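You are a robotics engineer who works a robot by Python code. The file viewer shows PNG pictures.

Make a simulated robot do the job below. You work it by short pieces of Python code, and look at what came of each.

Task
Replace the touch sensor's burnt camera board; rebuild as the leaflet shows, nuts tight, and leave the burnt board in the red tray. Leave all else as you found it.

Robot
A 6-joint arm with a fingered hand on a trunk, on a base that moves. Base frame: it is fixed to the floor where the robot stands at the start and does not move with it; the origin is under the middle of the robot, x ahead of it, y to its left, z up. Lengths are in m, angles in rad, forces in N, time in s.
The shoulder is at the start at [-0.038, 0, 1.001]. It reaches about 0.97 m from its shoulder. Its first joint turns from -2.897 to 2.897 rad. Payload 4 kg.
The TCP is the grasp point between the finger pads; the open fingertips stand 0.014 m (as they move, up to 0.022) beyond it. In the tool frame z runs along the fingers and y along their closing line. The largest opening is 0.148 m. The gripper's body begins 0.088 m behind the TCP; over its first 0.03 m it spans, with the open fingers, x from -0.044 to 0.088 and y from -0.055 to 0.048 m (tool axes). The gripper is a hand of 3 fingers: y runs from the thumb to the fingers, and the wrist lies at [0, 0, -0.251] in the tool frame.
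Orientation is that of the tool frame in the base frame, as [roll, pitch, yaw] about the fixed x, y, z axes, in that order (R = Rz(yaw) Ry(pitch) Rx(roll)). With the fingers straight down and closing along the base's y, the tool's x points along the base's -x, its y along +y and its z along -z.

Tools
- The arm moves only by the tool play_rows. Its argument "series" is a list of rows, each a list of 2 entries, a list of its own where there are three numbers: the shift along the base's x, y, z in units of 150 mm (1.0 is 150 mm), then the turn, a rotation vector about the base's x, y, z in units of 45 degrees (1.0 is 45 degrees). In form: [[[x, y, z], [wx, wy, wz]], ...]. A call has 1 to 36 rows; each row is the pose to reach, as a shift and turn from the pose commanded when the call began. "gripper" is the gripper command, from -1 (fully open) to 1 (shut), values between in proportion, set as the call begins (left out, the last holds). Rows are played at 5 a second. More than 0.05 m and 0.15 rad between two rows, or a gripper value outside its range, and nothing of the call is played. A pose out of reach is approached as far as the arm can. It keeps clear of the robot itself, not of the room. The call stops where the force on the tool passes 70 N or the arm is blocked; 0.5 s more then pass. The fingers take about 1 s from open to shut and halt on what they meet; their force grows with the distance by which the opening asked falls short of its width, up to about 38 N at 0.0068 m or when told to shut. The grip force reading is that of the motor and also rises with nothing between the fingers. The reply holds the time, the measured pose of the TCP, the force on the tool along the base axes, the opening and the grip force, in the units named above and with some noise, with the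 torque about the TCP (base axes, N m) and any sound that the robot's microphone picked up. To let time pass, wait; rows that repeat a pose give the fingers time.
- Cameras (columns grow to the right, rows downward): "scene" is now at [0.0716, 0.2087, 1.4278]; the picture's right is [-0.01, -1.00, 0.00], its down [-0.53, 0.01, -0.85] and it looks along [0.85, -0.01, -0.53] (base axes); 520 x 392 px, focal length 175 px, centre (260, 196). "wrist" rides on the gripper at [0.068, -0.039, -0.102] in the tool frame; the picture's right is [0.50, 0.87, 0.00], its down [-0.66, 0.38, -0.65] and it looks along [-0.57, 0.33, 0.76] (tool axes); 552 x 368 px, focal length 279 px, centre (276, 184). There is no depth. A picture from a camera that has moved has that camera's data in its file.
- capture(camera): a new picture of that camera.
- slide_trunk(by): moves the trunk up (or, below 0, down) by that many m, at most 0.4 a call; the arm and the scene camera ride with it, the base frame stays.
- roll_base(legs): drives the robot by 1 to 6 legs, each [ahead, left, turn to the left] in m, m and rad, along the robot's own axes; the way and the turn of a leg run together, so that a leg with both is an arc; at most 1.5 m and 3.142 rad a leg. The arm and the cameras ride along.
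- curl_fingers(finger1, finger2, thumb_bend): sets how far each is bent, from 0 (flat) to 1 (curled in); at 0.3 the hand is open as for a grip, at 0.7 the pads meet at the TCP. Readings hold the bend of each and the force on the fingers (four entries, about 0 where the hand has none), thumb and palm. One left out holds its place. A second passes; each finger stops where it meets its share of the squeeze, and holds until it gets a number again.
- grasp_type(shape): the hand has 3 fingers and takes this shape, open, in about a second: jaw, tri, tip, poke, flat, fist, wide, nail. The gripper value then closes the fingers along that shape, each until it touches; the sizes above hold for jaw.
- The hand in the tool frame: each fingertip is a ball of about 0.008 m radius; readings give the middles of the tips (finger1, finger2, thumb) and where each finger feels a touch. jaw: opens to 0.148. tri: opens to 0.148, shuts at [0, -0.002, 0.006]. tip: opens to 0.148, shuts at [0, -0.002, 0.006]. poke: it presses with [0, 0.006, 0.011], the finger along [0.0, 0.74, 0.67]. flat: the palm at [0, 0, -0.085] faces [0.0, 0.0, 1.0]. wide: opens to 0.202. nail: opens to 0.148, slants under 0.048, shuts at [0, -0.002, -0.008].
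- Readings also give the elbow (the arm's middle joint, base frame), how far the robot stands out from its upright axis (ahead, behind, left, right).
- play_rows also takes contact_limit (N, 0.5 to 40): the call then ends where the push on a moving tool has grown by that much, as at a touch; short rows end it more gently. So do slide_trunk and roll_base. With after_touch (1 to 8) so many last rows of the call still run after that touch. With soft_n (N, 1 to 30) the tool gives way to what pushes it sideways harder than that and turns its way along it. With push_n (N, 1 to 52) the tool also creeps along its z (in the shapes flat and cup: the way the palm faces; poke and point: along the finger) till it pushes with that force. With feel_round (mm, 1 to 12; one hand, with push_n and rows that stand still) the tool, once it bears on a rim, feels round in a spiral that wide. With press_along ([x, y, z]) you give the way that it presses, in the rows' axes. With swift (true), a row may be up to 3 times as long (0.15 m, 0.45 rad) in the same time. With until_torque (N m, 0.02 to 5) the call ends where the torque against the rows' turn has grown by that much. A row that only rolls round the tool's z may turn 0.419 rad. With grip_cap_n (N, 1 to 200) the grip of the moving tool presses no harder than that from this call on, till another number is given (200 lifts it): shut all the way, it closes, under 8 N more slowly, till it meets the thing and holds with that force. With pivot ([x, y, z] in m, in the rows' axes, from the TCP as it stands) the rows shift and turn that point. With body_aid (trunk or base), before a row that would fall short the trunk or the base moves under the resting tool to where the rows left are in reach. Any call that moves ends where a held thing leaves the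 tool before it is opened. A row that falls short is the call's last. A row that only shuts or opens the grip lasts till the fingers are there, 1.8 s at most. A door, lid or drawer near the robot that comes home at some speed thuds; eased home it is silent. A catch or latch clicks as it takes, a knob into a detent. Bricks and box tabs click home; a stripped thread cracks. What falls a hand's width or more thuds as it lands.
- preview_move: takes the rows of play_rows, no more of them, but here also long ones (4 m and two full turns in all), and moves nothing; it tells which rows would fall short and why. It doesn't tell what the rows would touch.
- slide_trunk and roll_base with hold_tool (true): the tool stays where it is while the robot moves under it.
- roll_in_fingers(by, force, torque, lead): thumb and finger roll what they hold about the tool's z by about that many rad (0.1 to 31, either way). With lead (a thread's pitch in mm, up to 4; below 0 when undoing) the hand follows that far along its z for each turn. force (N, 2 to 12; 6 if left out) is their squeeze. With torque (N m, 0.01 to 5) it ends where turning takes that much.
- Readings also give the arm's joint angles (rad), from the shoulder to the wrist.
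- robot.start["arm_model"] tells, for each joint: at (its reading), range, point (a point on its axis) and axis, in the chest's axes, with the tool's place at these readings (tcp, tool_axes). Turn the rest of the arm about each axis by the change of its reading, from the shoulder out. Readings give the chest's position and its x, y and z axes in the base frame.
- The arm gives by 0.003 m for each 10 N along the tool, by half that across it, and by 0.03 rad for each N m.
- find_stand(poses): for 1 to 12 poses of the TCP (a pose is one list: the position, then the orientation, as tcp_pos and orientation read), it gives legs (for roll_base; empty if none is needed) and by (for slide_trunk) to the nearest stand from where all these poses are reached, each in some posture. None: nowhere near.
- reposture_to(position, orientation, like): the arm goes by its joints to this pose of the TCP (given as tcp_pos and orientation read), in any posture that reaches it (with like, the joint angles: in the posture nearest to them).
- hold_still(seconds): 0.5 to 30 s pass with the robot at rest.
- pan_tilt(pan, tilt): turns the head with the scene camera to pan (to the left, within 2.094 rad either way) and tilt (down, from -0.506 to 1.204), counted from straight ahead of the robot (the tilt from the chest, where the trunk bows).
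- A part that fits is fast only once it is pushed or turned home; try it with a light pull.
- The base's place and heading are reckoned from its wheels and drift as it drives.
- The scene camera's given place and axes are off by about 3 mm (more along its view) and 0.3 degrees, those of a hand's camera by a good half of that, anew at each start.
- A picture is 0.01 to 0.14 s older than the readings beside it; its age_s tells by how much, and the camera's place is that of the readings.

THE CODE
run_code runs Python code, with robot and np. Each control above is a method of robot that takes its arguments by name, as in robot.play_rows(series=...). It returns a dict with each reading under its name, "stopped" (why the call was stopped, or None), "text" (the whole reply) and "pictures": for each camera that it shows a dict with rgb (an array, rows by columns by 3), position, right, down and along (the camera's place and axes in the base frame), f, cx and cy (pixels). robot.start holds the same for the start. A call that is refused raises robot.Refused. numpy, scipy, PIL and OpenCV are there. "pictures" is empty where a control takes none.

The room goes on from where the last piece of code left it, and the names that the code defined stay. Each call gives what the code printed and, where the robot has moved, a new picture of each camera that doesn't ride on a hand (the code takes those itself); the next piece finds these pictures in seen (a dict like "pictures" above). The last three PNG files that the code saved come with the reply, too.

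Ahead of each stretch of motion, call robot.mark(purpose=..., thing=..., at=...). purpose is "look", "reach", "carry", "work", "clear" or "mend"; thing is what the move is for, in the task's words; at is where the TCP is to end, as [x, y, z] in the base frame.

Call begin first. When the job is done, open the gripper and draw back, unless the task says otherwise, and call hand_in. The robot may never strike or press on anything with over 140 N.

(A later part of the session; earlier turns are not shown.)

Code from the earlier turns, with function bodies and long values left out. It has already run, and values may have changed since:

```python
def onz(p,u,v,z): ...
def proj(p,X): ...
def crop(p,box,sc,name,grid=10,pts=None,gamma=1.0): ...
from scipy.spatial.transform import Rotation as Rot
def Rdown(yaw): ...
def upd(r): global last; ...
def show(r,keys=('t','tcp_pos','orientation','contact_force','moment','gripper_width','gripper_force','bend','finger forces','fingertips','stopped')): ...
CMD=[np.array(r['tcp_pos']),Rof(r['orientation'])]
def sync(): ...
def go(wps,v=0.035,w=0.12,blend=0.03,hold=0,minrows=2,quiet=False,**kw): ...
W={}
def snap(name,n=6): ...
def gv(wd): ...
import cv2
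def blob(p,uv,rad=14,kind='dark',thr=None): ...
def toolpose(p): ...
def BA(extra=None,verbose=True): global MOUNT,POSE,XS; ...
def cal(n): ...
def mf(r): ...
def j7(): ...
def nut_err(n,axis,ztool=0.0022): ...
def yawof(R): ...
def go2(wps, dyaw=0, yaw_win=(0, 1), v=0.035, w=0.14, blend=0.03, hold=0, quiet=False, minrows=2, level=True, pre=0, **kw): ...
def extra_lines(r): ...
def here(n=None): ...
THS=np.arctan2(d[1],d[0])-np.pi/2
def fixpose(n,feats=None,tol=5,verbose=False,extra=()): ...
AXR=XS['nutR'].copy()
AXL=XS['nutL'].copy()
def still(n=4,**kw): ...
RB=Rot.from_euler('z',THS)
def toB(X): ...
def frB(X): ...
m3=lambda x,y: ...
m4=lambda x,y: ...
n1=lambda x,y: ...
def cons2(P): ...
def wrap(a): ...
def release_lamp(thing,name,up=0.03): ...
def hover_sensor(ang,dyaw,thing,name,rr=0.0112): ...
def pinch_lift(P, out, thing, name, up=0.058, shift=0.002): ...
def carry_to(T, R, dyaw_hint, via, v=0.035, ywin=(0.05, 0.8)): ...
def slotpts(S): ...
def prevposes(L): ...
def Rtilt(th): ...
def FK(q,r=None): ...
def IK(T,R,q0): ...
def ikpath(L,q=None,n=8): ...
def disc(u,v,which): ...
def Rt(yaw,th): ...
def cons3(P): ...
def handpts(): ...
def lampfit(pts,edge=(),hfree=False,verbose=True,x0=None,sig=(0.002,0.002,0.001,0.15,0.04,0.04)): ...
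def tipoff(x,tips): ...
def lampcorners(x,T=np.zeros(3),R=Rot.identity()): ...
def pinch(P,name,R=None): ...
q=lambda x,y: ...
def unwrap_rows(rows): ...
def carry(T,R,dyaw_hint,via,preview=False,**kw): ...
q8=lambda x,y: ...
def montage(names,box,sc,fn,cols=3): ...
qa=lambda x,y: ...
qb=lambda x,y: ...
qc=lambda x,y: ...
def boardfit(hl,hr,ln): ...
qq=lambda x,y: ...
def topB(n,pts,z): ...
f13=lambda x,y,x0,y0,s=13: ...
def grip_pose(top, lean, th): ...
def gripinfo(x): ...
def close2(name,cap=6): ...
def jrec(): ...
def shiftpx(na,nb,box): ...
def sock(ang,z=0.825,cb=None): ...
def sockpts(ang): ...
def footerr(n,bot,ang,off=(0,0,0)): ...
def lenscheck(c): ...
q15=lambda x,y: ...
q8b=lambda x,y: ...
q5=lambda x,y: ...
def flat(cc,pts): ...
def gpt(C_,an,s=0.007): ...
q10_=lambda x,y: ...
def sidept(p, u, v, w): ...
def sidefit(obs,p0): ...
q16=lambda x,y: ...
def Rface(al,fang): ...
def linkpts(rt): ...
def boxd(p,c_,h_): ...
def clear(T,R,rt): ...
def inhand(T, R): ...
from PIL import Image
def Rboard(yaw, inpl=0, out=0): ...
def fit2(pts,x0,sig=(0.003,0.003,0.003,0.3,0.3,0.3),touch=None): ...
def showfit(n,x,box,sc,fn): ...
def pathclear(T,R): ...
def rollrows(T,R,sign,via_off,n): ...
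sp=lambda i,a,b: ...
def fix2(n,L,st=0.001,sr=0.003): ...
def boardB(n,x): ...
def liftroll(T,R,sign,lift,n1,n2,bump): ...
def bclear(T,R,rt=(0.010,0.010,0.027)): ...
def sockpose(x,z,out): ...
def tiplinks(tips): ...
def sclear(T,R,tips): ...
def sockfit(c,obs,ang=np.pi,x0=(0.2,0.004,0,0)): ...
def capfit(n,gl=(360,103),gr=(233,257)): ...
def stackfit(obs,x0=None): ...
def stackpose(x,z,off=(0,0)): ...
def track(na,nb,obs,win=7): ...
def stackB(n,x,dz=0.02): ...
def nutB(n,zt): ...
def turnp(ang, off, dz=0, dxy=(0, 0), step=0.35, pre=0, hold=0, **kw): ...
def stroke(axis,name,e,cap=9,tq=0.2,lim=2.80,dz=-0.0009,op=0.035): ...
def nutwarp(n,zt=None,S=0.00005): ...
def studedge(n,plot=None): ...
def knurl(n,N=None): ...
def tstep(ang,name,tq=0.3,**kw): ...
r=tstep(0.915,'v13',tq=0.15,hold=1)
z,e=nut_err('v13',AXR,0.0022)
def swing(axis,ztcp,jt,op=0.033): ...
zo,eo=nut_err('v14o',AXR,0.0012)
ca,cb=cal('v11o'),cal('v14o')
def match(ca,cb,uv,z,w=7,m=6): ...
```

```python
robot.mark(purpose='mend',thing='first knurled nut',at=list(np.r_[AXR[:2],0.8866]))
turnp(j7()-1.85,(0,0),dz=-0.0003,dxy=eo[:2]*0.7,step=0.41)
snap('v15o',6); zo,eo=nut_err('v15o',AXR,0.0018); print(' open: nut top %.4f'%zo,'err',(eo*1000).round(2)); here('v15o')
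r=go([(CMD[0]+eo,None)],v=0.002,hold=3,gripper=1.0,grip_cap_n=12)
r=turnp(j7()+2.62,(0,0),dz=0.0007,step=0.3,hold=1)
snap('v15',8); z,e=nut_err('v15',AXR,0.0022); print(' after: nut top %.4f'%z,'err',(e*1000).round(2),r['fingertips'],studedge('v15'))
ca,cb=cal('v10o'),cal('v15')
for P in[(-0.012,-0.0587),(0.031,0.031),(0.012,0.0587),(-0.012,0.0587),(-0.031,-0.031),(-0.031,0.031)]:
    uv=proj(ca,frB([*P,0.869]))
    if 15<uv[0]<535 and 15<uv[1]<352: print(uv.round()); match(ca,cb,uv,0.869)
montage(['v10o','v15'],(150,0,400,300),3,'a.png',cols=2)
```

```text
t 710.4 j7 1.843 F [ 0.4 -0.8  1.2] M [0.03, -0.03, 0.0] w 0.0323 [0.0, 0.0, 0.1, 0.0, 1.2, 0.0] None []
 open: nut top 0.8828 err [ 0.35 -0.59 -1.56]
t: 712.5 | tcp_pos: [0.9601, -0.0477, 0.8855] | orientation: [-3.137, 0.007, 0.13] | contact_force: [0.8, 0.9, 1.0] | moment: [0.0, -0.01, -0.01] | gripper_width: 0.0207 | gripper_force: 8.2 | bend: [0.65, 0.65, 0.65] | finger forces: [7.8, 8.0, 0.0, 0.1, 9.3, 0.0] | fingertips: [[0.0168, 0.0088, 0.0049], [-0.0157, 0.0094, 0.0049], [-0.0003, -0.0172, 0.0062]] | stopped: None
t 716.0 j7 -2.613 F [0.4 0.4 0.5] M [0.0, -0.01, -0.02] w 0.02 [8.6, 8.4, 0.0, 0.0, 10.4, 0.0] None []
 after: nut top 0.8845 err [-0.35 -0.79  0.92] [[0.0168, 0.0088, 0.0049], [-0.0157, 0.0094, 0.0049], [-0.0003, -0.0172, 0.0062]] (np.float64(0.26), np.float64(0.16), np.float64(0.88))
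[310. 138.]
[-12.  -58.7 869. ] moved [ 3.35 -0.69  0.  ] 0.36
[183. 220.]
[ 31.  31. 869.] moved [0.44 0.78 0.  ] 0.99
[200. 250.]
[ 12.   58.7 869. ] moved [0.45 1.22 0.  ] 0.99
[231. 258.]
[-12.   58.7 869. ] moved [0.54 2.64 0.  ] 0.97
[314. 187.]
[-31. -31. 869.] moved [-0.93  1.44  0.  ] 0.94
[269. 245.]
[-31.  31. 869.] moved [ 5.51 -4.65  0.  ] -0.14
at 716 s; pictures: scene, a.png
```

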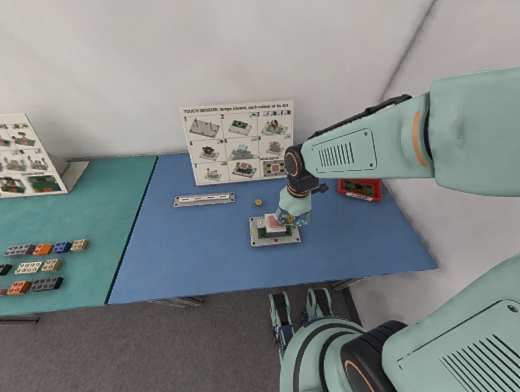

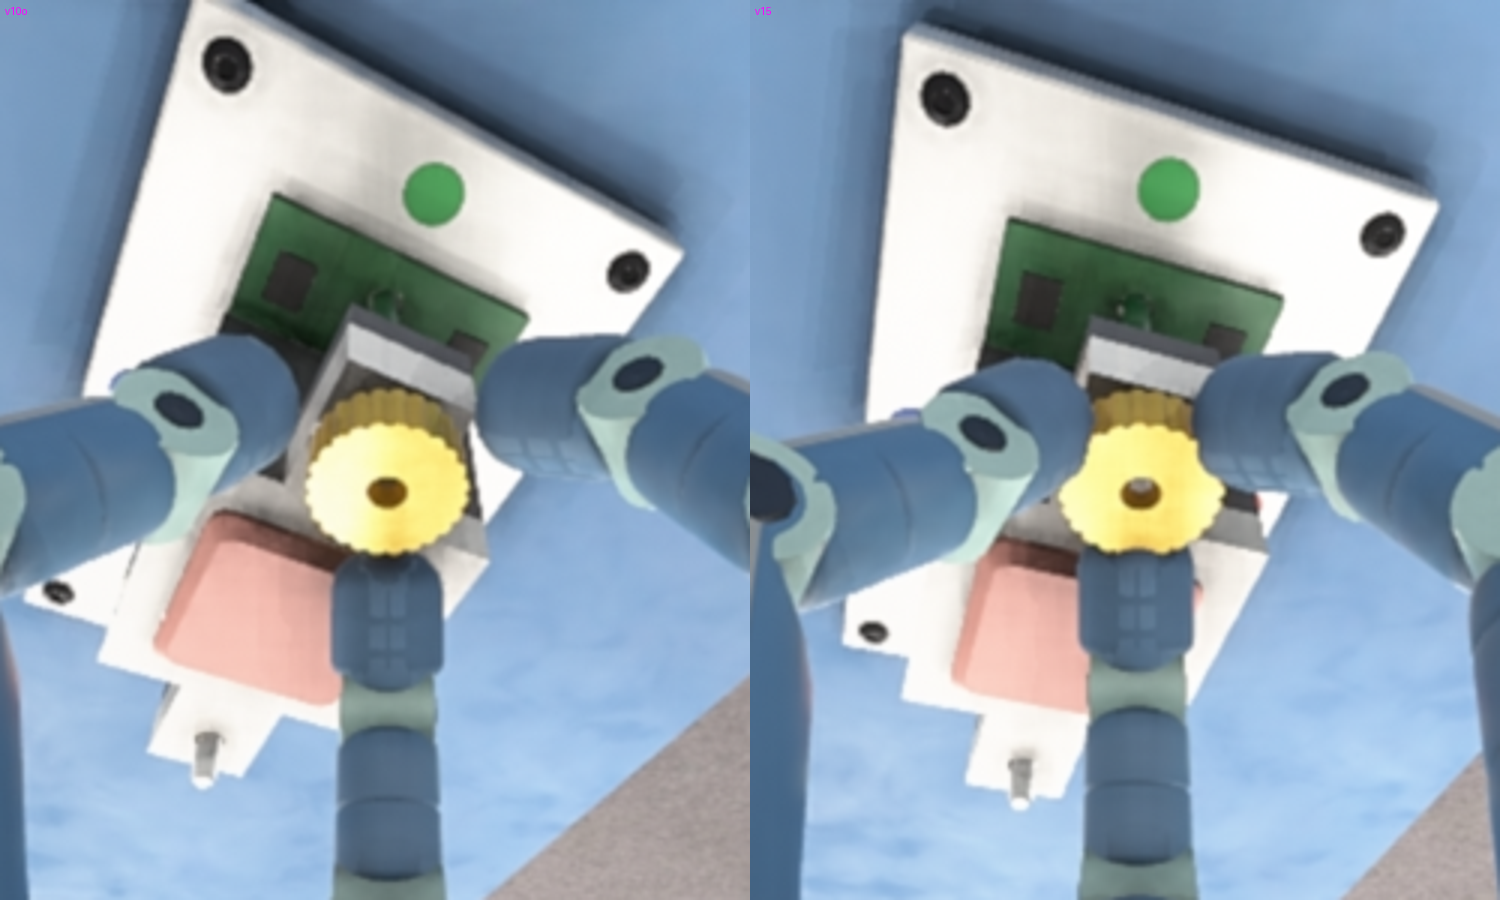

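```python
here('v15')
N2=frB([0.1186,0.0458,0.8175]); R2n=Rdown(THS+1.65); ikpath([(N2+[0,0,0.08],R2n),(N2,R2n)])
robot.mark(purpose='clear',thing='first knurled nut',at=list(CMD[0]+[0,0,0.025]))
r=go([(CMD[0]+[0,0,0.001],None)],v=0.002,hold=1,gripper=gv(0.034),quiet=True)
robot.mark(purpose='reach',thing='second knurled nut',at=list(N2))
r=go2([CMD[0]+[0,0,0.026],frB([0.085,0.02,0.91]),N2+[0,0,0.05],N2+[0,0,0.018]],dyaw=wrap(THS+1.65-yawof(CMD[1])),yaw_win=(0.2,0.9),v=0.03,hold=1)
snap('x1',8); c=fixpose('x1',verbose=True); here('x1')
b=blob(c,proj(c,frB([0.1186,0.0458,0.8151])),rad=12); Xn=onz(c,*b[0],0.8151); print(b,toB(Xn)*1000,toB(CMD[0])*1000)
Image.fromarray(W['x1']['rgb']).resize((1104,736),Image.LANCZOS).save('w.png')
```

```text
[-0.38  0.28  1.73 -0.09  0.95 -2.79] err 0.0000 
[-0.37  0.4   1.8  -0.1   0.77 -2.78] err 0.0000 
t: 719.6 | tcp_pos: [1.068, 0.0576, 0.8331] | orientation: [3.134, -0.001, -1.385] | contact_force: [0.2, -0.3, -0.2] | moment: [0.0, 0.01, -0.04] | gripper_width: 0.0337 | gripper_force: 0.1 | bend: [0.61, 0.61, 0.61] | finger forces: [0.1, 0.1, 0.2, 0.1, 0.1, 0.0] | fingertips: [[0.0226, 0.0137, 0.0059], [-0.0221, 0.0112, 0.0051], [-0.0004, -0.0249, 0.0062]] | stopped: None
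  j7 -2.782 F [ 0.2 -0.3 -0.2] []
  fix x1 ['sBL', 'yellow', 'rS1'] [ 0.3146  0.1881  0.385   0.4795 -0.1087 -0.0296] 0.4 [1.0679 0.0584 0.8348] [ 3.1332 -0.0002 -1.3836]
(array([278.8086, 145.8854]), np.float64(90.5625), False) [118.4151  45.7535 815.1   ] [119.0278  45.0702 834.7817]
at 720 s; pictures: scene, w.png
```

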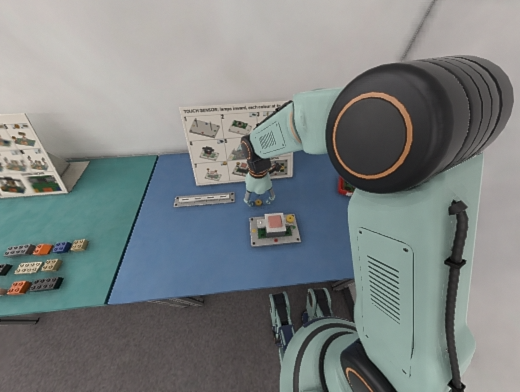

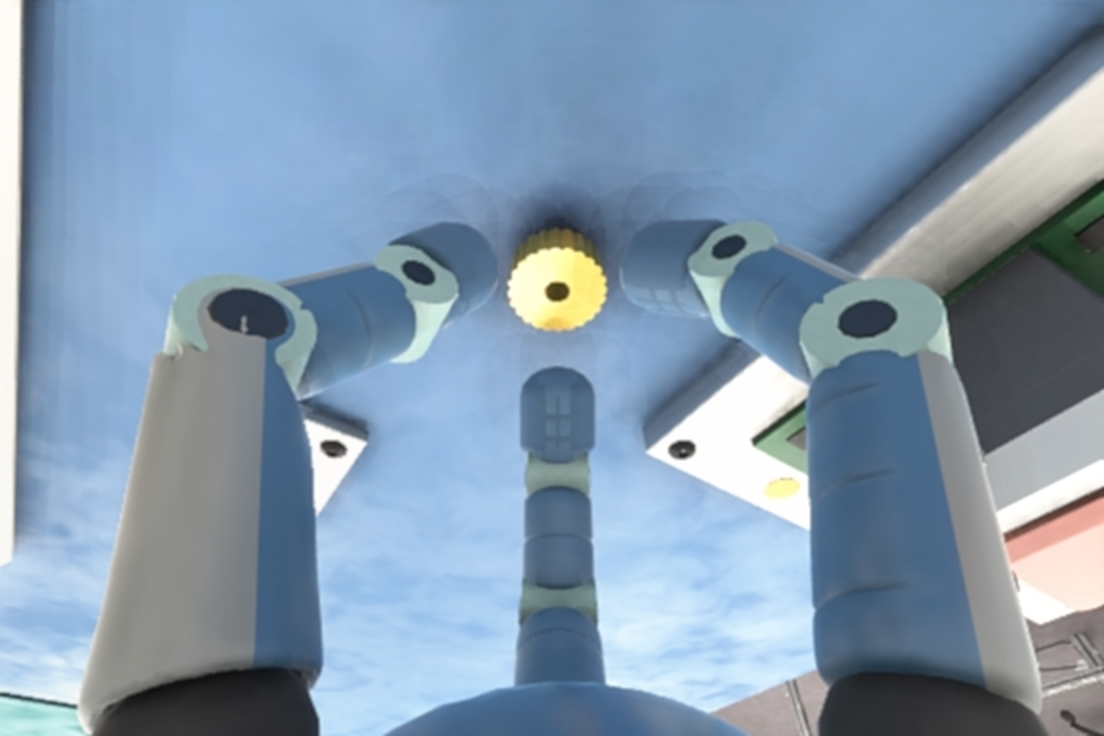

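```python
Tn=np.r_[Xn[:2],0.8175]; Rn=Rdown(yawof(CMD[1]))
r=go([(Tn+[0,0,0.004],Rn),(Tn,Rn)],v=0.006,blend=0.003,hold=1,quiet=True)
r=still(4,gripper=1.0,grip_cap_n=8)
snap('x2',6); c=fixpose('x2',verbose=True); here('x2'); nt=np.array([0,0.001,0.002]); nt,_=nutB('x2',CMD[0][2]-0.8151); print(toB(CMD[0]))
if min(r['finger forces'][0],r['finger forces'][1],r['finger forces'][4])>3 and np.hypot(*nt[:2])<0.0045:
    Rn=Rdown(THS+1.80); Tn=np.r_[AXL[:2],0.8990]-Rn.apply(nt); ikpath([(Tn,Rn)])
    robot.mark(purpose='carry',thing='second knurled nut',at=list(Tn-[0,0,0.01]))
    r=carry(Tn,Rn,0.15,[np.r_[CMD[0][:2],0.87],frB([0.085,0.047,0.912]),np.r_[Tn[:2],0.915]],v=0.028)
    snap('x3',10); c=fixpose('x3',verbose=True); here('x3'); zt=nt[2]-0.0003; nt,nbot=nutB('x3',zt); print('err',RB.inv().apply(nbot-AXL)*1000)
    crop(c,(230,100,340,210),8,'a.png',pts=[np.r_[AXL[:2],z] for z in(0.869,0.875,0.881)])
```

```text
t: 722.3 | tcp_pos: [1.0675, 0.059, 0.8169] | orientation: [3.135, -0.003, -1.385] | contact_force: [0.5, -0.5, -0.1] | moment: [-0.03, 0.0, 0.04] | gripper_width: 0.0205 | gripper_force: 8.1 | bend: [0.65, 0.65, 0.65] | finger forces: [6.8, 6.7, 0.0, 0.0, 7.6, 0.0] | fingertips: [[0.0147, 0.0095, 0.0046], [-0.0151, 0.0085, 0.0052], [0.0008, -0.0183, 0.0058]] | stopped: None
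  F [-0.05  0.    0.2 ] ['touch: [[0.0111, 0.0056, 0.0048], [-0.0115, 0.005, 0.0054], [-0.0002, -0.0123, 0.0061]]']
  fix x2 ['sBL'] [-0.3932  0.0271  0.5117  0.0881  0.3264  0.0515] 0.4 [1.0669 0.0596 0.8175] [ 3.1348 -0.0019 -1.3838]
x2 hole px [279.25 164.39] tool [0.07 0.01 2.42] top B [118.11  46.25 815.1 ] bottom B [118.02  46.22 801.6 ]
[0.1181 0.0463 0.8175]
[-0.51  0.04  2.1  -0.13  0.83 -2.78] err 0.0000 
t: 724.5 | tcp_pos: [0.9495, 0.0472, 0.9029] | orientation: [-3.137, 0.002, -1.225] | contact_force: [0.2, -0.2, 0.2] | moment: [-0.02, -0.01, 0.01] | gripper_width: 0.0205 | gripper_force: 8.4 | bend: [0.65, 0.65, 0.65] | finger forces: [6.7, 6.7, 0.0, 0.0, 8.1, 0.1] | fingertips: [[0.0147, 0.0095, 0.0046], [-0.0161, 0.0092, 0.0057], [0.0008, -0.0183, 0.0058]] | stopped: None
  j7 -2.787 ['touch: [[0.0111, 0.0045, 0.0047], [-0.0122, 0.0044, 0.0053], [-0.0001, -0.0118, 0.0065]]']
  fix x3 ['sBL', 'rS1'] [-0.1509 -0.3072 -0.3083 -0.3374  0.2914  0.5738] 0.6 [0.9487 0.0473 0.9022] [-3.1386  0.0025 -1.224 ]
x3 hole px [278.52 164.41] tool [ 0.07 -0.4   2.12] top B [ -0.3   47.68 900.1 ] bottom B [ -0.27  47.72 886.6 ]
err [-0.1815 -0.0258  2.2161]
at 725 s; pictures: scene, a.png
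```

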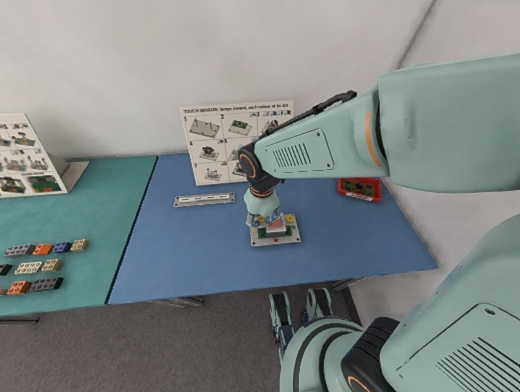

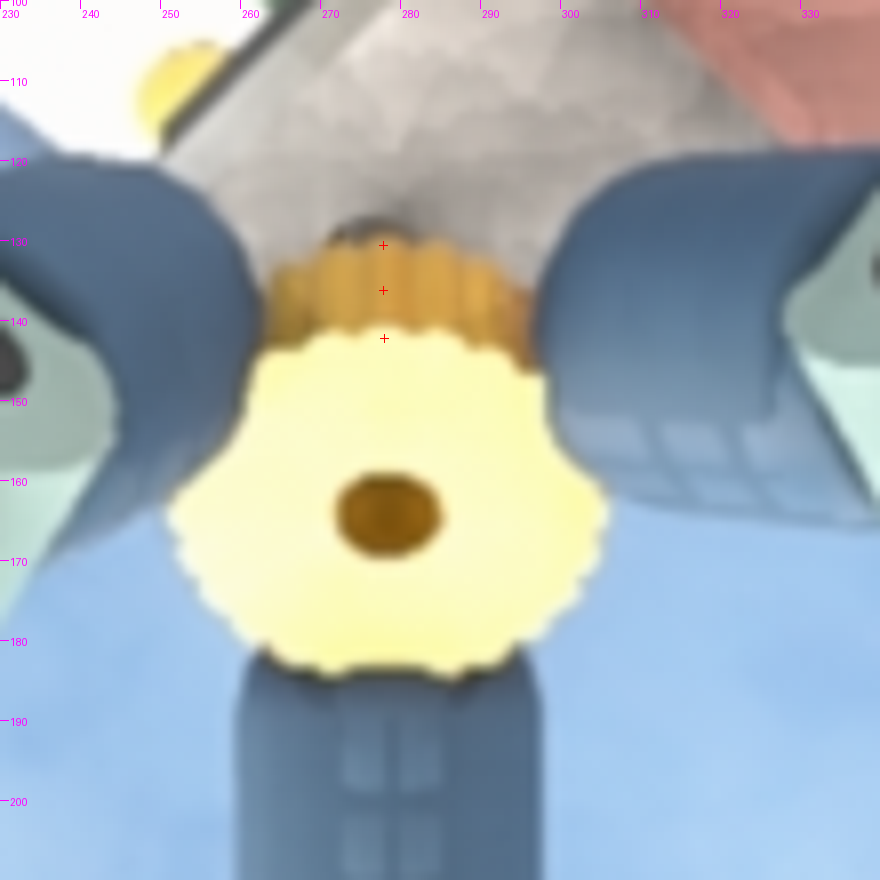

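```python
r=go([(CMD[0]+RB.apply([0.0002,0,-0.0036]),None)],v=0.002,contact_limit=2,quiet=True)
snap('x4',8); c=fixpose('x4'); here('x4'); nt,nbot=nutB('x4',0.0023); er=nbot-AXL; print('err',RB.inv().apply(er)*1000)
if np.hypot(*er[:2])<0.0008:
    P0=CMD[0]-np.r_[er[:2],0]*0.8
    r=go([(P0+[0,0,-0.001],None),(P0+[0,0,-0.010],None)],v=0.0012,blend=0.001,hold=1,contact_limit=3); print(mf(r),extra_lines(r))
    snap('x5',10); c=fixpose('x5',verbose=True); here('x5'); nt,nbot=nutB('x5',0.0023); print('err',RB.inv().apply(nbot-AXL)*1000)
```

```text
x4 hole px [278.44 164.09] tool [ 0.1  -0.46  2.3 ] top B [ -0.12  47.65 895.77] bottom B [ -0.08  47.7  882.27]
err [ 0.0109 -0.0468 -2.1154]
t: 728.2 | tcp_pos: [0.949, 0.0469, 0.8905] | orientation: [-3.137, 0.004, -1.225] | contact_force: [-1.5, 1.2, -0.5] | moment: [0.02, -0.02, 0.02] | gripper_width: 0.0203 | gripper_force: 7.8 | bend: [0.65, 0.65, 0.65] | finger forces: [7.1, 6.8, 0.0, 0.0, 9.2, 0.0] | fingertips: [[0.0147, 0.0095, 0.0046], [-0.0154, 0.0104, 0.0064], [0.0008, -0.0183, 0.0058]] | stopped: stopped in row 11: the force on the tool changed by as much as was asked; the commanded pose now lies on the row's line, as far along as the tool got
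[-1.5  1.2 -0.5] ['touch: [[0.011, 0.0053, 0.0049], [-0.0117, 0.005, 0.0059], [-0.0007, -0.0121, 0.0059]]', "stopped in row 11: the force on the tool changed by as much as was asked; the commanded pose now lies on the row's line, as far along as the tool got"]
  fix x5 ['sBL'] [ 0.5952 -0.0731 -0.0853 -0.0763 -0.3258 -0.1815] 0.3 [0.9485 0.0476 0.8902] [-3.1377  0.0035 -1.2235]
x5 hole px [278.25 164.66] tool [-0.23 -0.37  2.3 ] top B [ -0.51  48.29 887.87] bottom B [ -0.47  48.34 874.37]
err [ -0.3818   0.594  -10.0095]
at 728 s; pictures: scene
```

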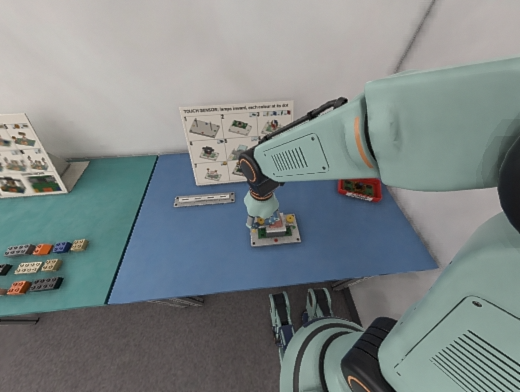

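```python
def turnp(ang,off=(0,0),dz=0,dxy=(0,0),step=0.35,pre=0,hold=0,**kw):
    n=max(int(np.ceil(abs(ang)/step))+1,2); wt=np.ones(n)
    if n>=4: wt[0]=wt[-1]=0.5
    u=np.cumsum(wt)/wt.sum(); ax=np.array([0,0,1.0]); o=CMD[1].apply([off[0],off[1],0]); sh=np.array([dxy[0],dxy[1],dz])
    rows=[[[0,0,0],[0,0,0]]]*pre+[[list(map(float,(o-Rot.from_rotvec(ax*ang*t).apply(o)+sh*t)/0.15)),list(map(float,ax*ang*t/(np.pi/4)))] for t in u]; rows+=[rows[-1]]*hold
    r=upd(robot.play_rows(series=rows,**kw)); sync()
    print('t',r['t'],'j7',j7(),'F',mf(r),'M',r['moment'],'w',r['gripper_width'],r['finger forces'],r['orientation'][:2],r['stopped'],[l for l in extra_lines(r) if not l.startswith(('touch','stopped'))]); return r
robot.mark(purpose='work',thing='second knurled nut',at=list(CMD[0]-[0,0,0.004]))
r=turnp(-(2.79-j7()),nt,dz=-0.0012,hold=2,until_torque=0.2)
snap('x6',8); z,e=nut_err('x6',AXL,0.0026); here('x6'); print('nut top',z,'err',e*1000)
if z<0.8882 and not r['stopped']: r,z,e=stroke(AXL,'x7',e,op=0.033)
montage(['x6','x7o','x7'],(200,80,360,230),3,'a.png',cols=3)
```

```text
t 732.0 j7 2.784 F [-1.71  0.73 -0.42] M [0.02, 0.03, 0.04] w 0.0217 [5.6, 7.3, 0.0, 0.0, 8.6, 0.0] [-3.138, 0.002] None []
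nut top 0.8870705247180021 err [ 0.593  -0.0335  1.1163]
t 736.3 j7 -2.801 F [-0.5 -0.7 -0.8] M [0.01, -0.01, 0.04] w 0.0325 [0.0, 0.1, 0.0, 0.0, 0.1, 0.0] [3.139, 0.002] None []
 open: nut top 0.8878 err [-0.86 -0.53  0.65]
t 741.3 j7 2.803 F [-0.8 -0.4 -0.1] M [0.04, 0.01, 0.04] w 0.0199 [6.2, 8.5, 0.0, 0.0, 8.1, 0.0] [-3.138, -0.001] None []
 after: nut top 0.8865 err [ 0.21  0.18 -0.09]
at 741 s; pictures: scene, a.png
```

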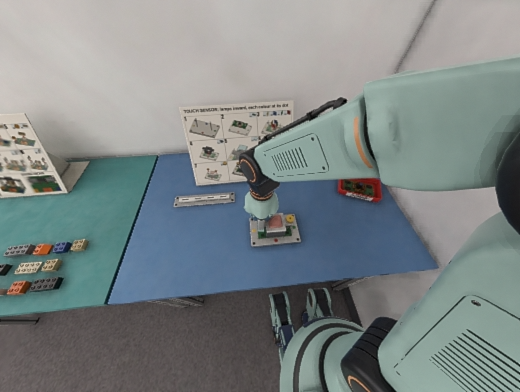

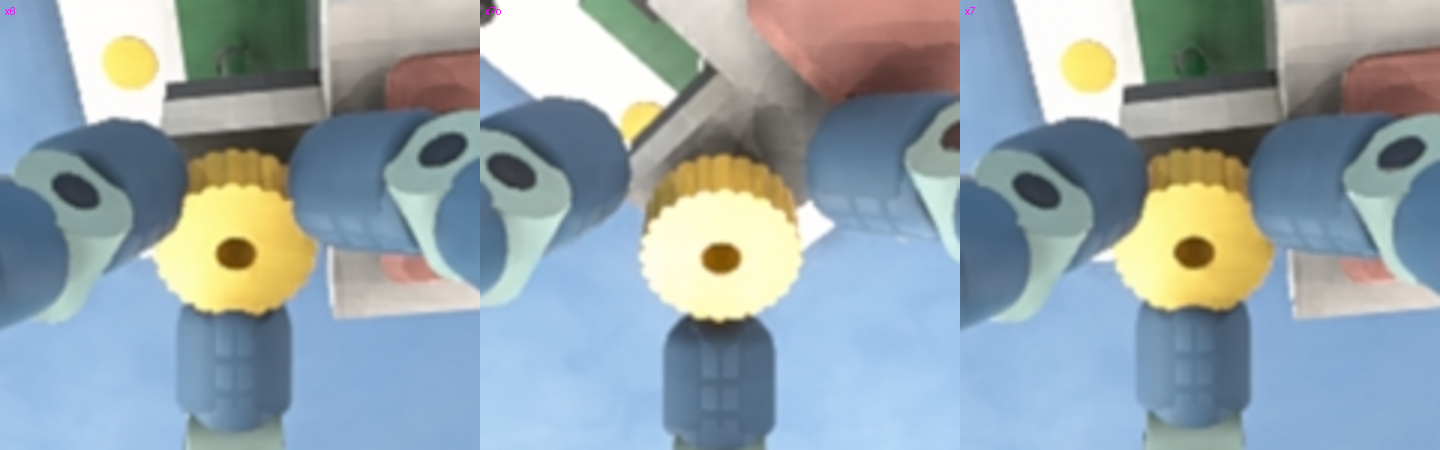

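```python
r,z,e=stroke(AXL,'x8',e+[0,0,0.0005],op=0.033,tq=0.15)
if not r['stopped'] and z>0.8850: r,z,e=stroke(AXL,'x9',e+[0,0,0.0007],op=0.033,cap=10,tq=0.15); print(studedge('x9'))
Image.fromarray(W['x9o']['rgb']).resize((1104,736),Image.LANCZOS).save('w.png')
```

```text
t 746.1 j7 -2.794 F [ 0.3 -0.6  0.1] M [0.0, -0.02, -0.02] w 0.0327 [0.0, 0.1, 0.1, 0.0, 0.0, 0.1] [3.139, 0.0] None []
 open: nut top 0.8871 err [-0.5   1.06 -1.31]
t 750.6 j7 2.791 F [ 2.4 -0.9 -0.4] M [0.0, -0.04, 0.02] w 0.0192 [8.3, 8.7, 0.1, 0.0, 9.3, 0.1] [-3.136, 0.007] None []
 after: nut top 0.8854 err [-0.7   0.23 -0.55]
t 754.8 j7 -2.791 F [-0.8  0.6 -0.9] M [0.03, -0.01, -0.01] w 0.0314 [0.0, 0.0, 0.0, 0.1, 0.0, 0.0] [3.141, 0.001] None []
 open: nut top 0.8856 err [ 0.96 -0.86  0.25]
t 759.7 j7 2.796 F [ 2.4  0.7 -0.2] M [0.05, -0.02, 0.02] w 0.0179 [7.2, 7.1, 0.1, 0.1, 7.5, 0.0] [-3.139, 0.002] None []
 after: nut top 0.8846 err [-0.09 -0.11 -0.11]
(np.float64(0.65), np.float64(0.19), np.float64(0.81))
at 760 s; pictures: scene, w.png
```

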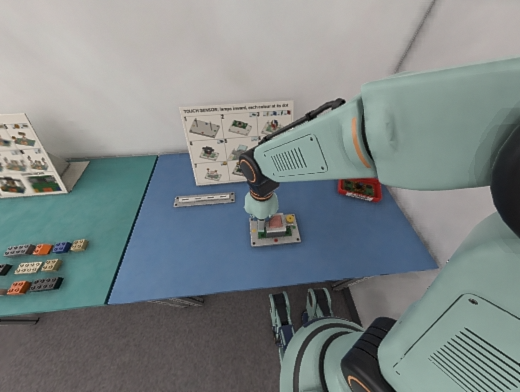

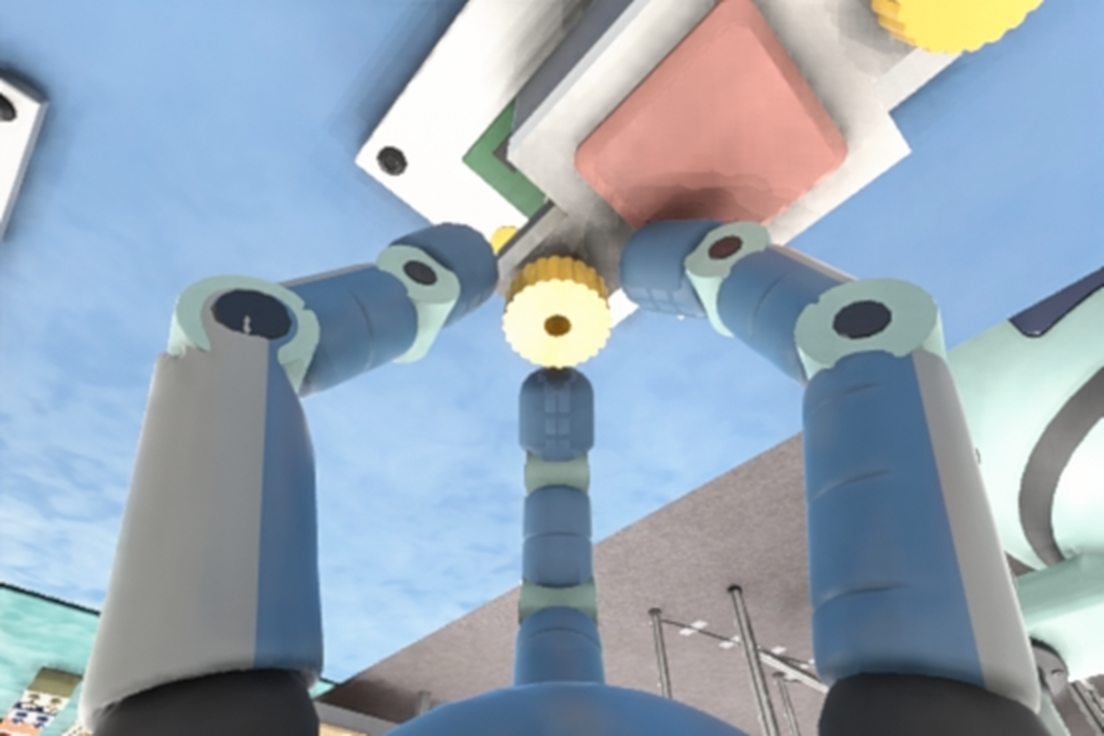

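```python
turnp(j7()+2.80,(0,0),dz=e[2]+0.0006,dxy=e[:2],step=0.41,pre=1,gripper=gv(0.033))
snap('x10o',6); zo,eo=nut_err('x10o',AXL,0.0010); print(' open: nut top %.4f'%zo,'err',(eo*1000).round(2),studedge('x10o')); here('x10o')
r=go([(CMD[0]+eo,None)],v=0.002,hold=3,gripper=1.0,grip_cap_n=14)
snap('x10c',6); fixpose('x10c'); tstep.prev='x10c'
def tstep(ang,name,tq=0.3,step=0.065,**kw):
    y0=yawof(toolpose(W[tstep.prev])[1]); p0=knurl(tstep.prev,24)[0]
    r=turnp(-ang,(0,0),step=step,until_torque=tq,**kw); snap(name,8); fixpose(name)
    dy=np.degrees(wrap(yawof(toolpose(W[name])[1])-y0)); dp=(knurl(name,24)[0]-p0+7.5)%15-7.5
    print('  hand turned %.1f deg, knurl phase moved %.1f'%(dy,dp),'edge',studedge(name)[0],r['fingertips']); tstep.prev=name; return r
r=tstep(2.75,'x11',tq=0.15,step=0.2,dz=-0.0004)
```

```text
t 764.0 j7 -2.805 F [-0.5  0.6  0.3] M [0.01, -0.04, 0.01] w 0.0323 [0.0, 0.0, 0.0, 0.0, 0.0, 0.1] [-3.136, 0.005] None []
 open: nut top 0.8851 err [ 0.97 -0.18 -2.39] (np.float64(0.68), np.float64(0.19), np.float64(0.83))
t: 765.9 | tcp_pos: [0.9502, 0.0456, 0.8856] | orientation: [-3.138, 0.003, -1.208] | contact_force: [-1.2, -0.5, 1.7] | moment: [0.04, -0.01, -0.02] | gripper_width: 0.0199 | gripper_force: 14.2 | bend: [0.65, 0.65, 0.64] | finger forces: [12.3, 14.5, 0.0, 0.0, 12.5, 0.1] | fingertips: [[0.0146, 0.0079, 0.0061], [-0.0155, 0.0085, 0.0062], [0.0001, -0.0176, 0.0054]] | stopped: None
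Traceback (most recent call last):
  File "code294", line 10, in <module>
    r=tstep(2.75,'x11',tq=0.15,step=0.2,dz=-0.0004)
  File "code294", line 6, in tstep
    y0=yawof(toolpose(W[tstep.prev])[1]); p0=knurl(tstep.prev,24)[0]
                        ^^^^^^^^^^
AttributeError: 'function' object has no attribute 'prev'
at 766 s; pictures: scene
```

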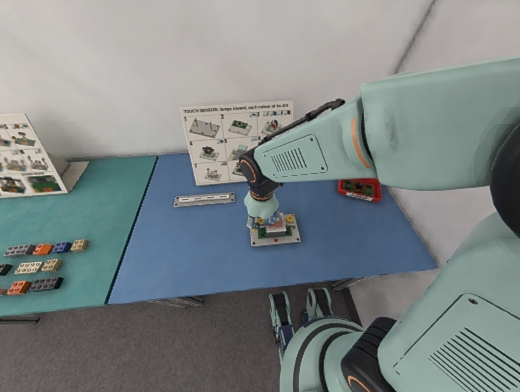

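```python
tstep.prev='x10c'
r=tstep(2.75,'x11',tq=0.15,step=0.2,dz=-0.0004)
```

```text
t 769.3 j7 -0.037 F [-3.2  2.8  1.2] M [0.0, 0.02, 0.03] w 0.0199 [13.4, 13.7, 0.1, 0.0, 13.2, 0.0] [-3.135, 0.002] None []
  hand turned -158.0 deg, knurl phase moved -2.0 edge 0.49 [[0.0155, 0.0089, 0.0044], [-0.0155, 0.0085, 0.0062], [0.0009, -0.0167, 0.0046]]
at 769 s; pictures: scene
```

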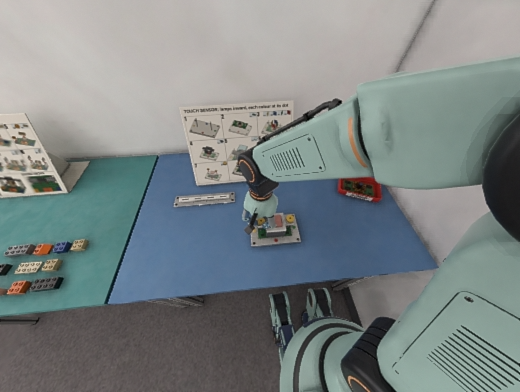

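```python
z,e=nut_err('x11',AXL,0.0010); print(z,e*1000)
r=tstep(1.7,'x12',tq=0.2,step=0.1,dz=-0.0001,dxy=e[:2]*0.7)
```

```text
0.8840673540602634 [-0.3069  0.3622 -0.7336]
t 773.2 j7 1.653 F [-0.6 -0.2  2.7] M [0.0, 0.0, 0.17] w 0.0199 [13.6, 15.1, 0.0, 0.1, 11.8, 0.0] [3.141, 0.003] None []
  hand turned -96.9 deg, knurl phase moved -4.3 edge 0.36 [[0.0141, 0.0083, 0.0047], [-0.0155, 0.0085, 0.0062], [-0.0001, -0.0167, 0.0059]]
at 773 s; pictures: scene
```

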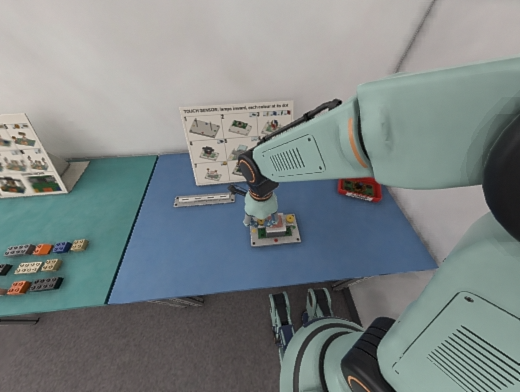

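```python
r=tstep(0.39,'x13',tq=0.2,step=0.065)
montage(['b2','x12','x13'],(215,95,345,215),4,'a.png',cols=3)
```

```text
t 775.0 j7 2.032 F [-1.7 -2.4 -0.6] M [0.02, 0.02, 0.14] w 0.02 [9.7, 13.8, 0.0, 0.1, 13.7, 0.0] [-3.139, 0.007] None []
  hand turned -22.4 deg, knurl phase moved 7.2 edge 0.35 [[0.0101, 0.0122, 0.0059], [-0.0148, 0.0087, 0.0053], [0.0, -0.0179, 0.0057]]
at 775 s; pictures: scene, a.png
```

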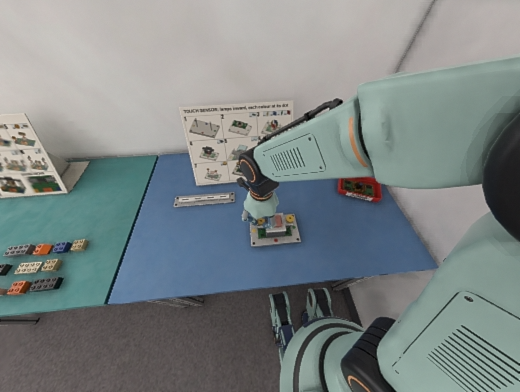

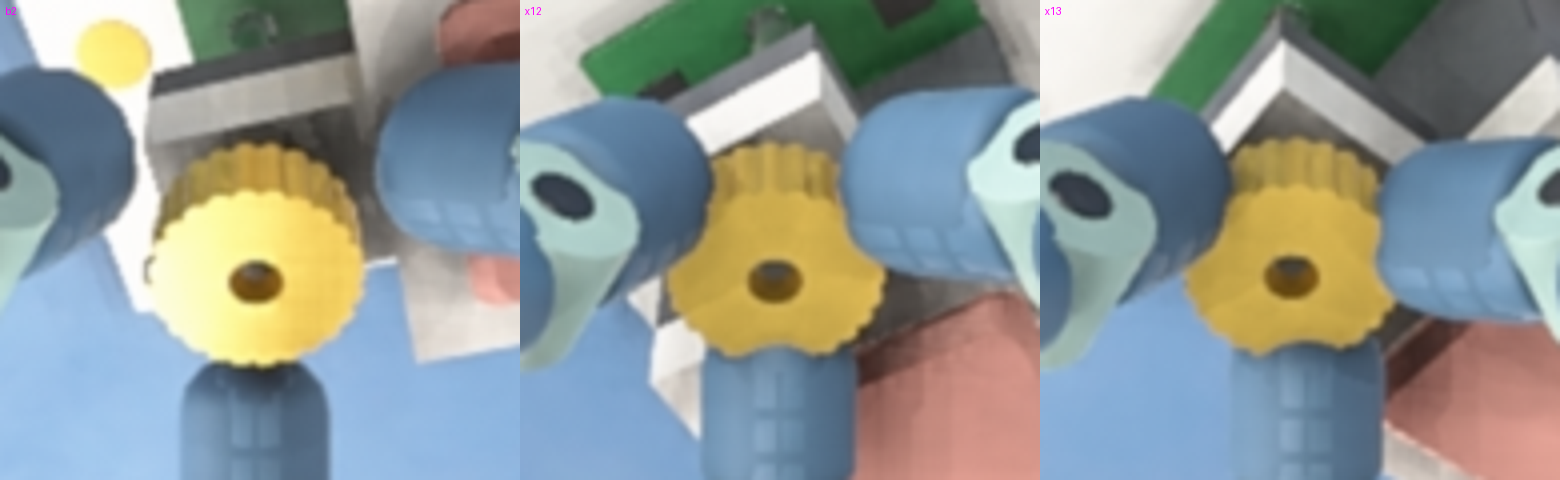

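```python
z,e=nut_err('x13',AXL,0.0030); print(z,e*1000)
turnp(j7()-0.9,(0,0),dz=0.8870-POSE['x13'][0][2],dxy=e[:2],step=0.3,pre=1,gripper=gv(0.033))
snap('x14o',8); zo,eo=nut_err('x14o',AXL,0.0008); print(' open: nut top %.4f'%zo,'err',(eo*1000).round(2),studedge('x14o'),knurl('x14o',24)); here('x14o')
eo[2]=0.8851-CMD[0][2]
r=go([(CMD[0]+eo,None)],v=0.002,hold=3,gripper=1.0,grip_cap_n=20)
snap('x14c',6); fixpose('x14c'); tstep.prev='x14c'
r=tstep(0.65,'x15',tq=0.33,step=0.06)
montage(['x14o','x14c','x15'],(215,95,345,215),4,'a.png',cols=3)
```

```text
0.8839546372034666 [0.07   0.7831 1.2886]
t 777.2 j7 0.913 F [-0.5  0.  -0.4] M [-0.02, -0.02, 0.03] w 0.0332 [0.1, 0.0, 0.0, 0.0, 0.1, 0.0] [-3.141, 0.004] None []
 open: nut top 0.8840 err [-0.4   0.18 -2.09] (np.float64(0.59), np.float64(0.17), np.float64(0.58)) (np.float64(-7.46), np.float64(3.8))
t: 778.9 | tcp_pos: [0.9502, 0.0482, 0.8851] | orientation: [-3.14, 0.005, 1.366] | contact_force: [-0.5, 0.0, 0.5] | moment: [0.01, 0.0, -0.02] | gripper_width: 0.0215 | gripper_force: 14.2 | bend: [0.66, 0.65, 0.64] | finger forces: [12.2, 12.1, 0.0, 0.0, 12.8, 0.1] | fingertips: [[0.0147, 0.0081, 0.0056], [-0.015, 0.0093, 0.0051], [0.0004, -0.0182, 0.0047]] | stopped: None
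t 783.4 j7 1.557 F [-9.8  7.9  5.6] M [-0.01, 0.08, 0.04] w 0.0071 [0.0, 0.0, 0.0, 0.0, 21.1, 0.1] [-3.134, 0.008] None []
  hand turned -37.1 deg, knurl phase moved -3.9 edge -1.0 [[-0.0095, 0.0031, -0.0058], [-0.008, -0.01, -0.0008], [-0.0007, -0.0122, 0.0063]]
at 783 s; pictures: scene, a.png
```

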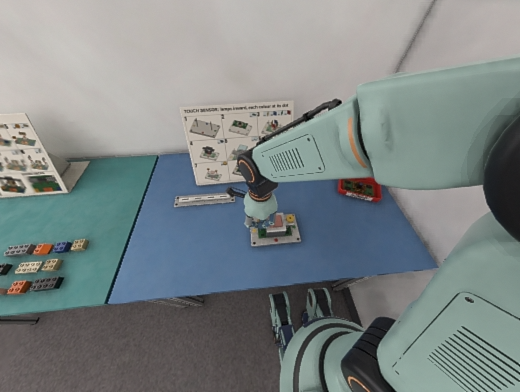

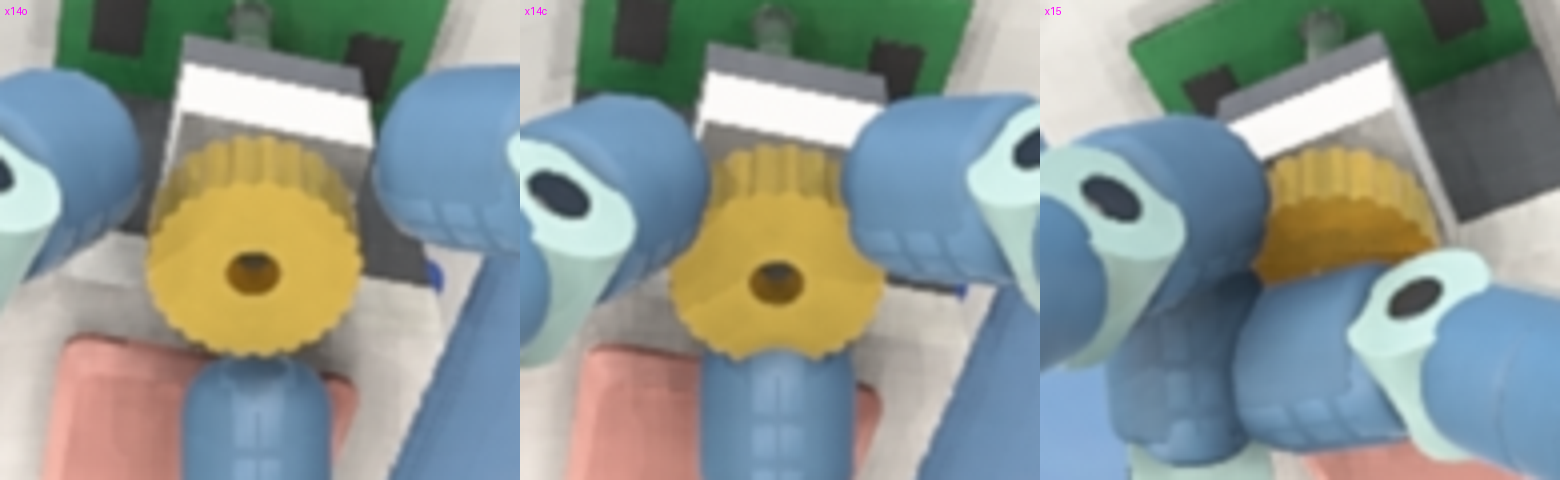

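```python
robot.mark(purpose='mend',thing='second knurled nut',at=list(CMD[0]+[0,0,0.003]))
r=go([(CMD[0]+[0,0,0.003],None)],v=0.002,hold=3,gripper=gv(0.033)); print(mf(r),extra_lines(r))
snap('x16',10); zo,eo=nut_err('x16',AXL,0.0008); print(' open: nut top %.4f'%zo,'err',(eo*1000).round(2),studedge('x16'),knurl('x16',24)); here('x16')
for n in['x12','x13','x14o','x14c','x16']:
    y=np.degrees(yawof(POSE[n][1])); print(n,'yaw',round(y,1),'knurl in world',round((y-knurl(n,24)[0])%15,1))
Image.fromarray(W['x16']['rgb']).resize((1104,736),Image.LANCZOS).save('w.png')
```

```text
t: 785.1 | tcp_pos: [0.9505, 0.0469, 0.8868] | orientation: [-3.138, 0.004, 0.715] | contact_force: [0.3, 0.7, -0.1] | moment: [-0.03, 0.01, 0.01] | gripper_width: 0.0338 | gripper_force: 0.0 | bend: [0.59, 0.61, 0.61] | finger forces: [0.0, 0.1, 0.0, 0.1, 0.1, 0.0] | fingertips: [[0.0242, 0.0142, 0.0073], [-0.0212, 0.0121, 0.0063], [0.0007, -0.0251, 0.006]] | stopped: None
[-1.97 -1.15  4.93] []
 open: nut top 0.8840 err [ 0.22  0.06 -2.82] (np.float64(0.4), np.float64(0.23), np.float64(0.71)) (np.float64(0.34), np.float64(4.1))
x12 yaw -144.0 knurl in world 9.3
x13 yaw -166.3 knurl in world 9.8
x14o yaw -101.5 knurl in world 11.0
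x14c yaw -101.7 knurl in world 11.0
x16 yaw -138.9 knurl in world 10.7
at 785 s; pictures: scene, w.png
```

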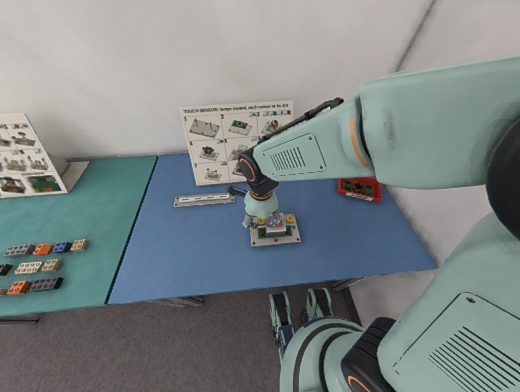

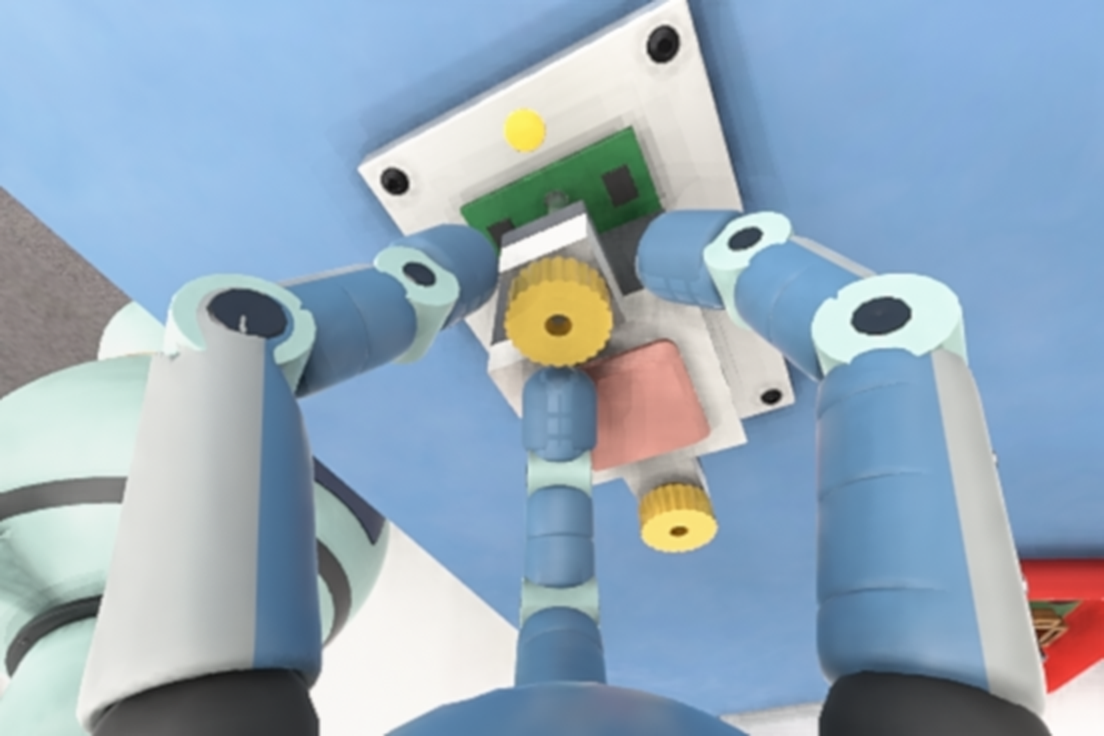

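```python
robot.mark(purpose='work',thing='second knurled nut',at=list(np.r_[AXL[:2],0.8838]))
Rq=Rdown(THS+np.radians(-172)); Tq=np.r_[AXL[:2],0.8838]
r=go([(Tq+[0,0,0.002],Rq),(Tq,Rq)],v=0.002,w=0.12,blend=0.001,hold=1,contact_limit=3); print(extra_lines(r))
snap('x17o',8); zo,eo=nut_err('x17o',AXL,-0.0004); here('x17o'); print(' open: nut top %.4f'%zo,'err',(eo*1000).round(2),toB(CMD[0]),studedge('x17o'))
def wphase(n): return round((np.degrees(yawof(POSE[n][1]))-knurl(n,24)[0])%15,1)
print(wphase('x17o'))
crop(W['x17o'],(200,80,360,230),5,'a.png')
```

```text
t: 786.6 | tcp_pos: [0.9505, 0.0481, 0.8836] | orientation: [-3.139, 0.0, 0.252] | contact_force: [0.8, -0.5, 1.6] | moment: [-0.01, 0.01, -0.01] | gripper_width: 0.0332 | gripper_force: 0.0 | bend: [0.61, 0.61, 0.61] | finger forces: [0.0, 0.1, 0.0, 0.0, 0.1, 0.1] | fingertips: [[0.0216, 0.0127, 0.0056], [-0.0212, 0.0121, 0.0063], [0.0007, -0.0251, 0.006]] | stopped: None
[]
 open: nut top 0.8836 err [ 0.38 -0.43 -0.46] [-0.0004  0.0482  0.8837] (np.float64(0.31), np.float64(0.21), np.float64(0.76))
11.2
at 787 s; pictures: scene, a.png
```

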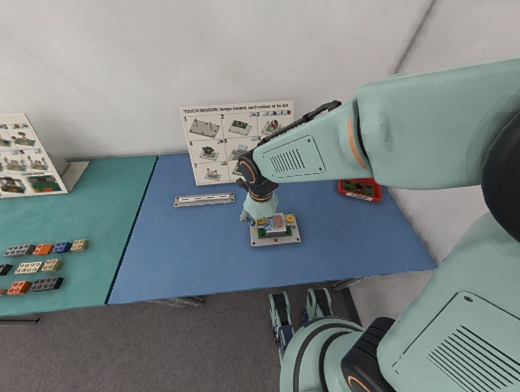

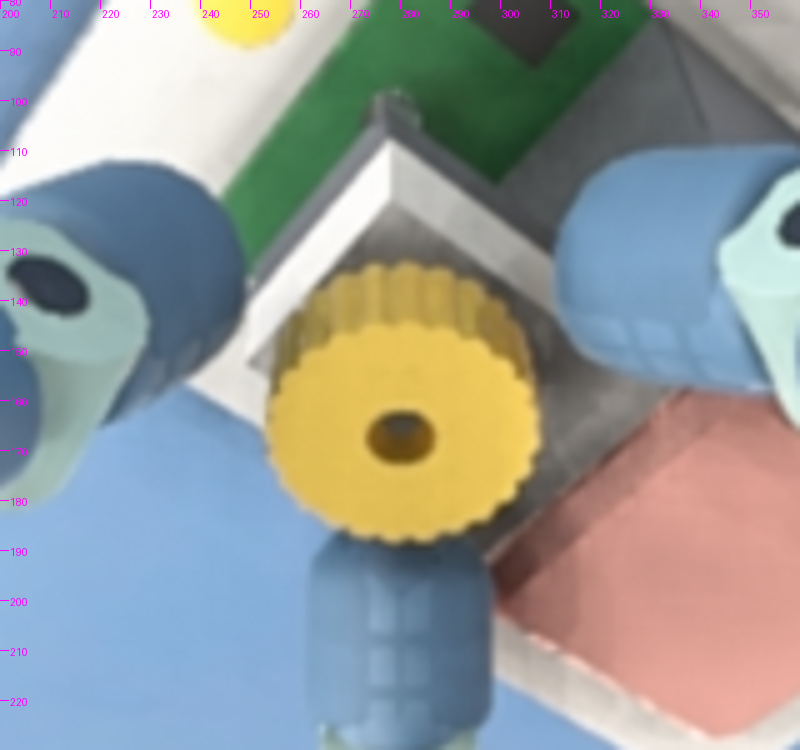

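```python
r=go([(CMD[0]+[eo[0]*0.7,eo[1]*0.7,-0.0002],None)],v=0.002,hold=6,gripper=1.0,grip_cap_n=18); print(mf(r),extra_lines(r))
snap('x17c',6); fixpose('x17c'); tstep.prev='x17c'; print(wphase('x17c'))
crop(W['x17c'],(200,80,360,230),5,'a.png')
```

```text
t: 788.8 | tcp_pos: [0.9513, 0.0487, 0.8846] | orientation: [-3.139, -0.001, 0.252] | contact_force: [2.5, 3.4, 0.0] | moment: [0.01, -0.02, -0.09] | gripper_width: 0.0129 | gripper_force: 18.1 | bend: [0.7, 0.67, 0.67] | finger forces: [15.0, 17.4, 0.0, 0.0, 16.0, 0.0] | fingertips: [[0.0128, -0.0007, 0.0034], [-0.0105, 0.0103, 0.0064], [-0.0002, -0.0118, 0.0044]] | stopped: None
[1.37 2.93 1.47] ['touch: [[0.0102, -0.0017, 0.0041], [-0.0101, 0.0095, 0.006], [0.0005, -0.0109, 0.0048]]']
11.8
at 789 s; pictures: scene, a.png
```

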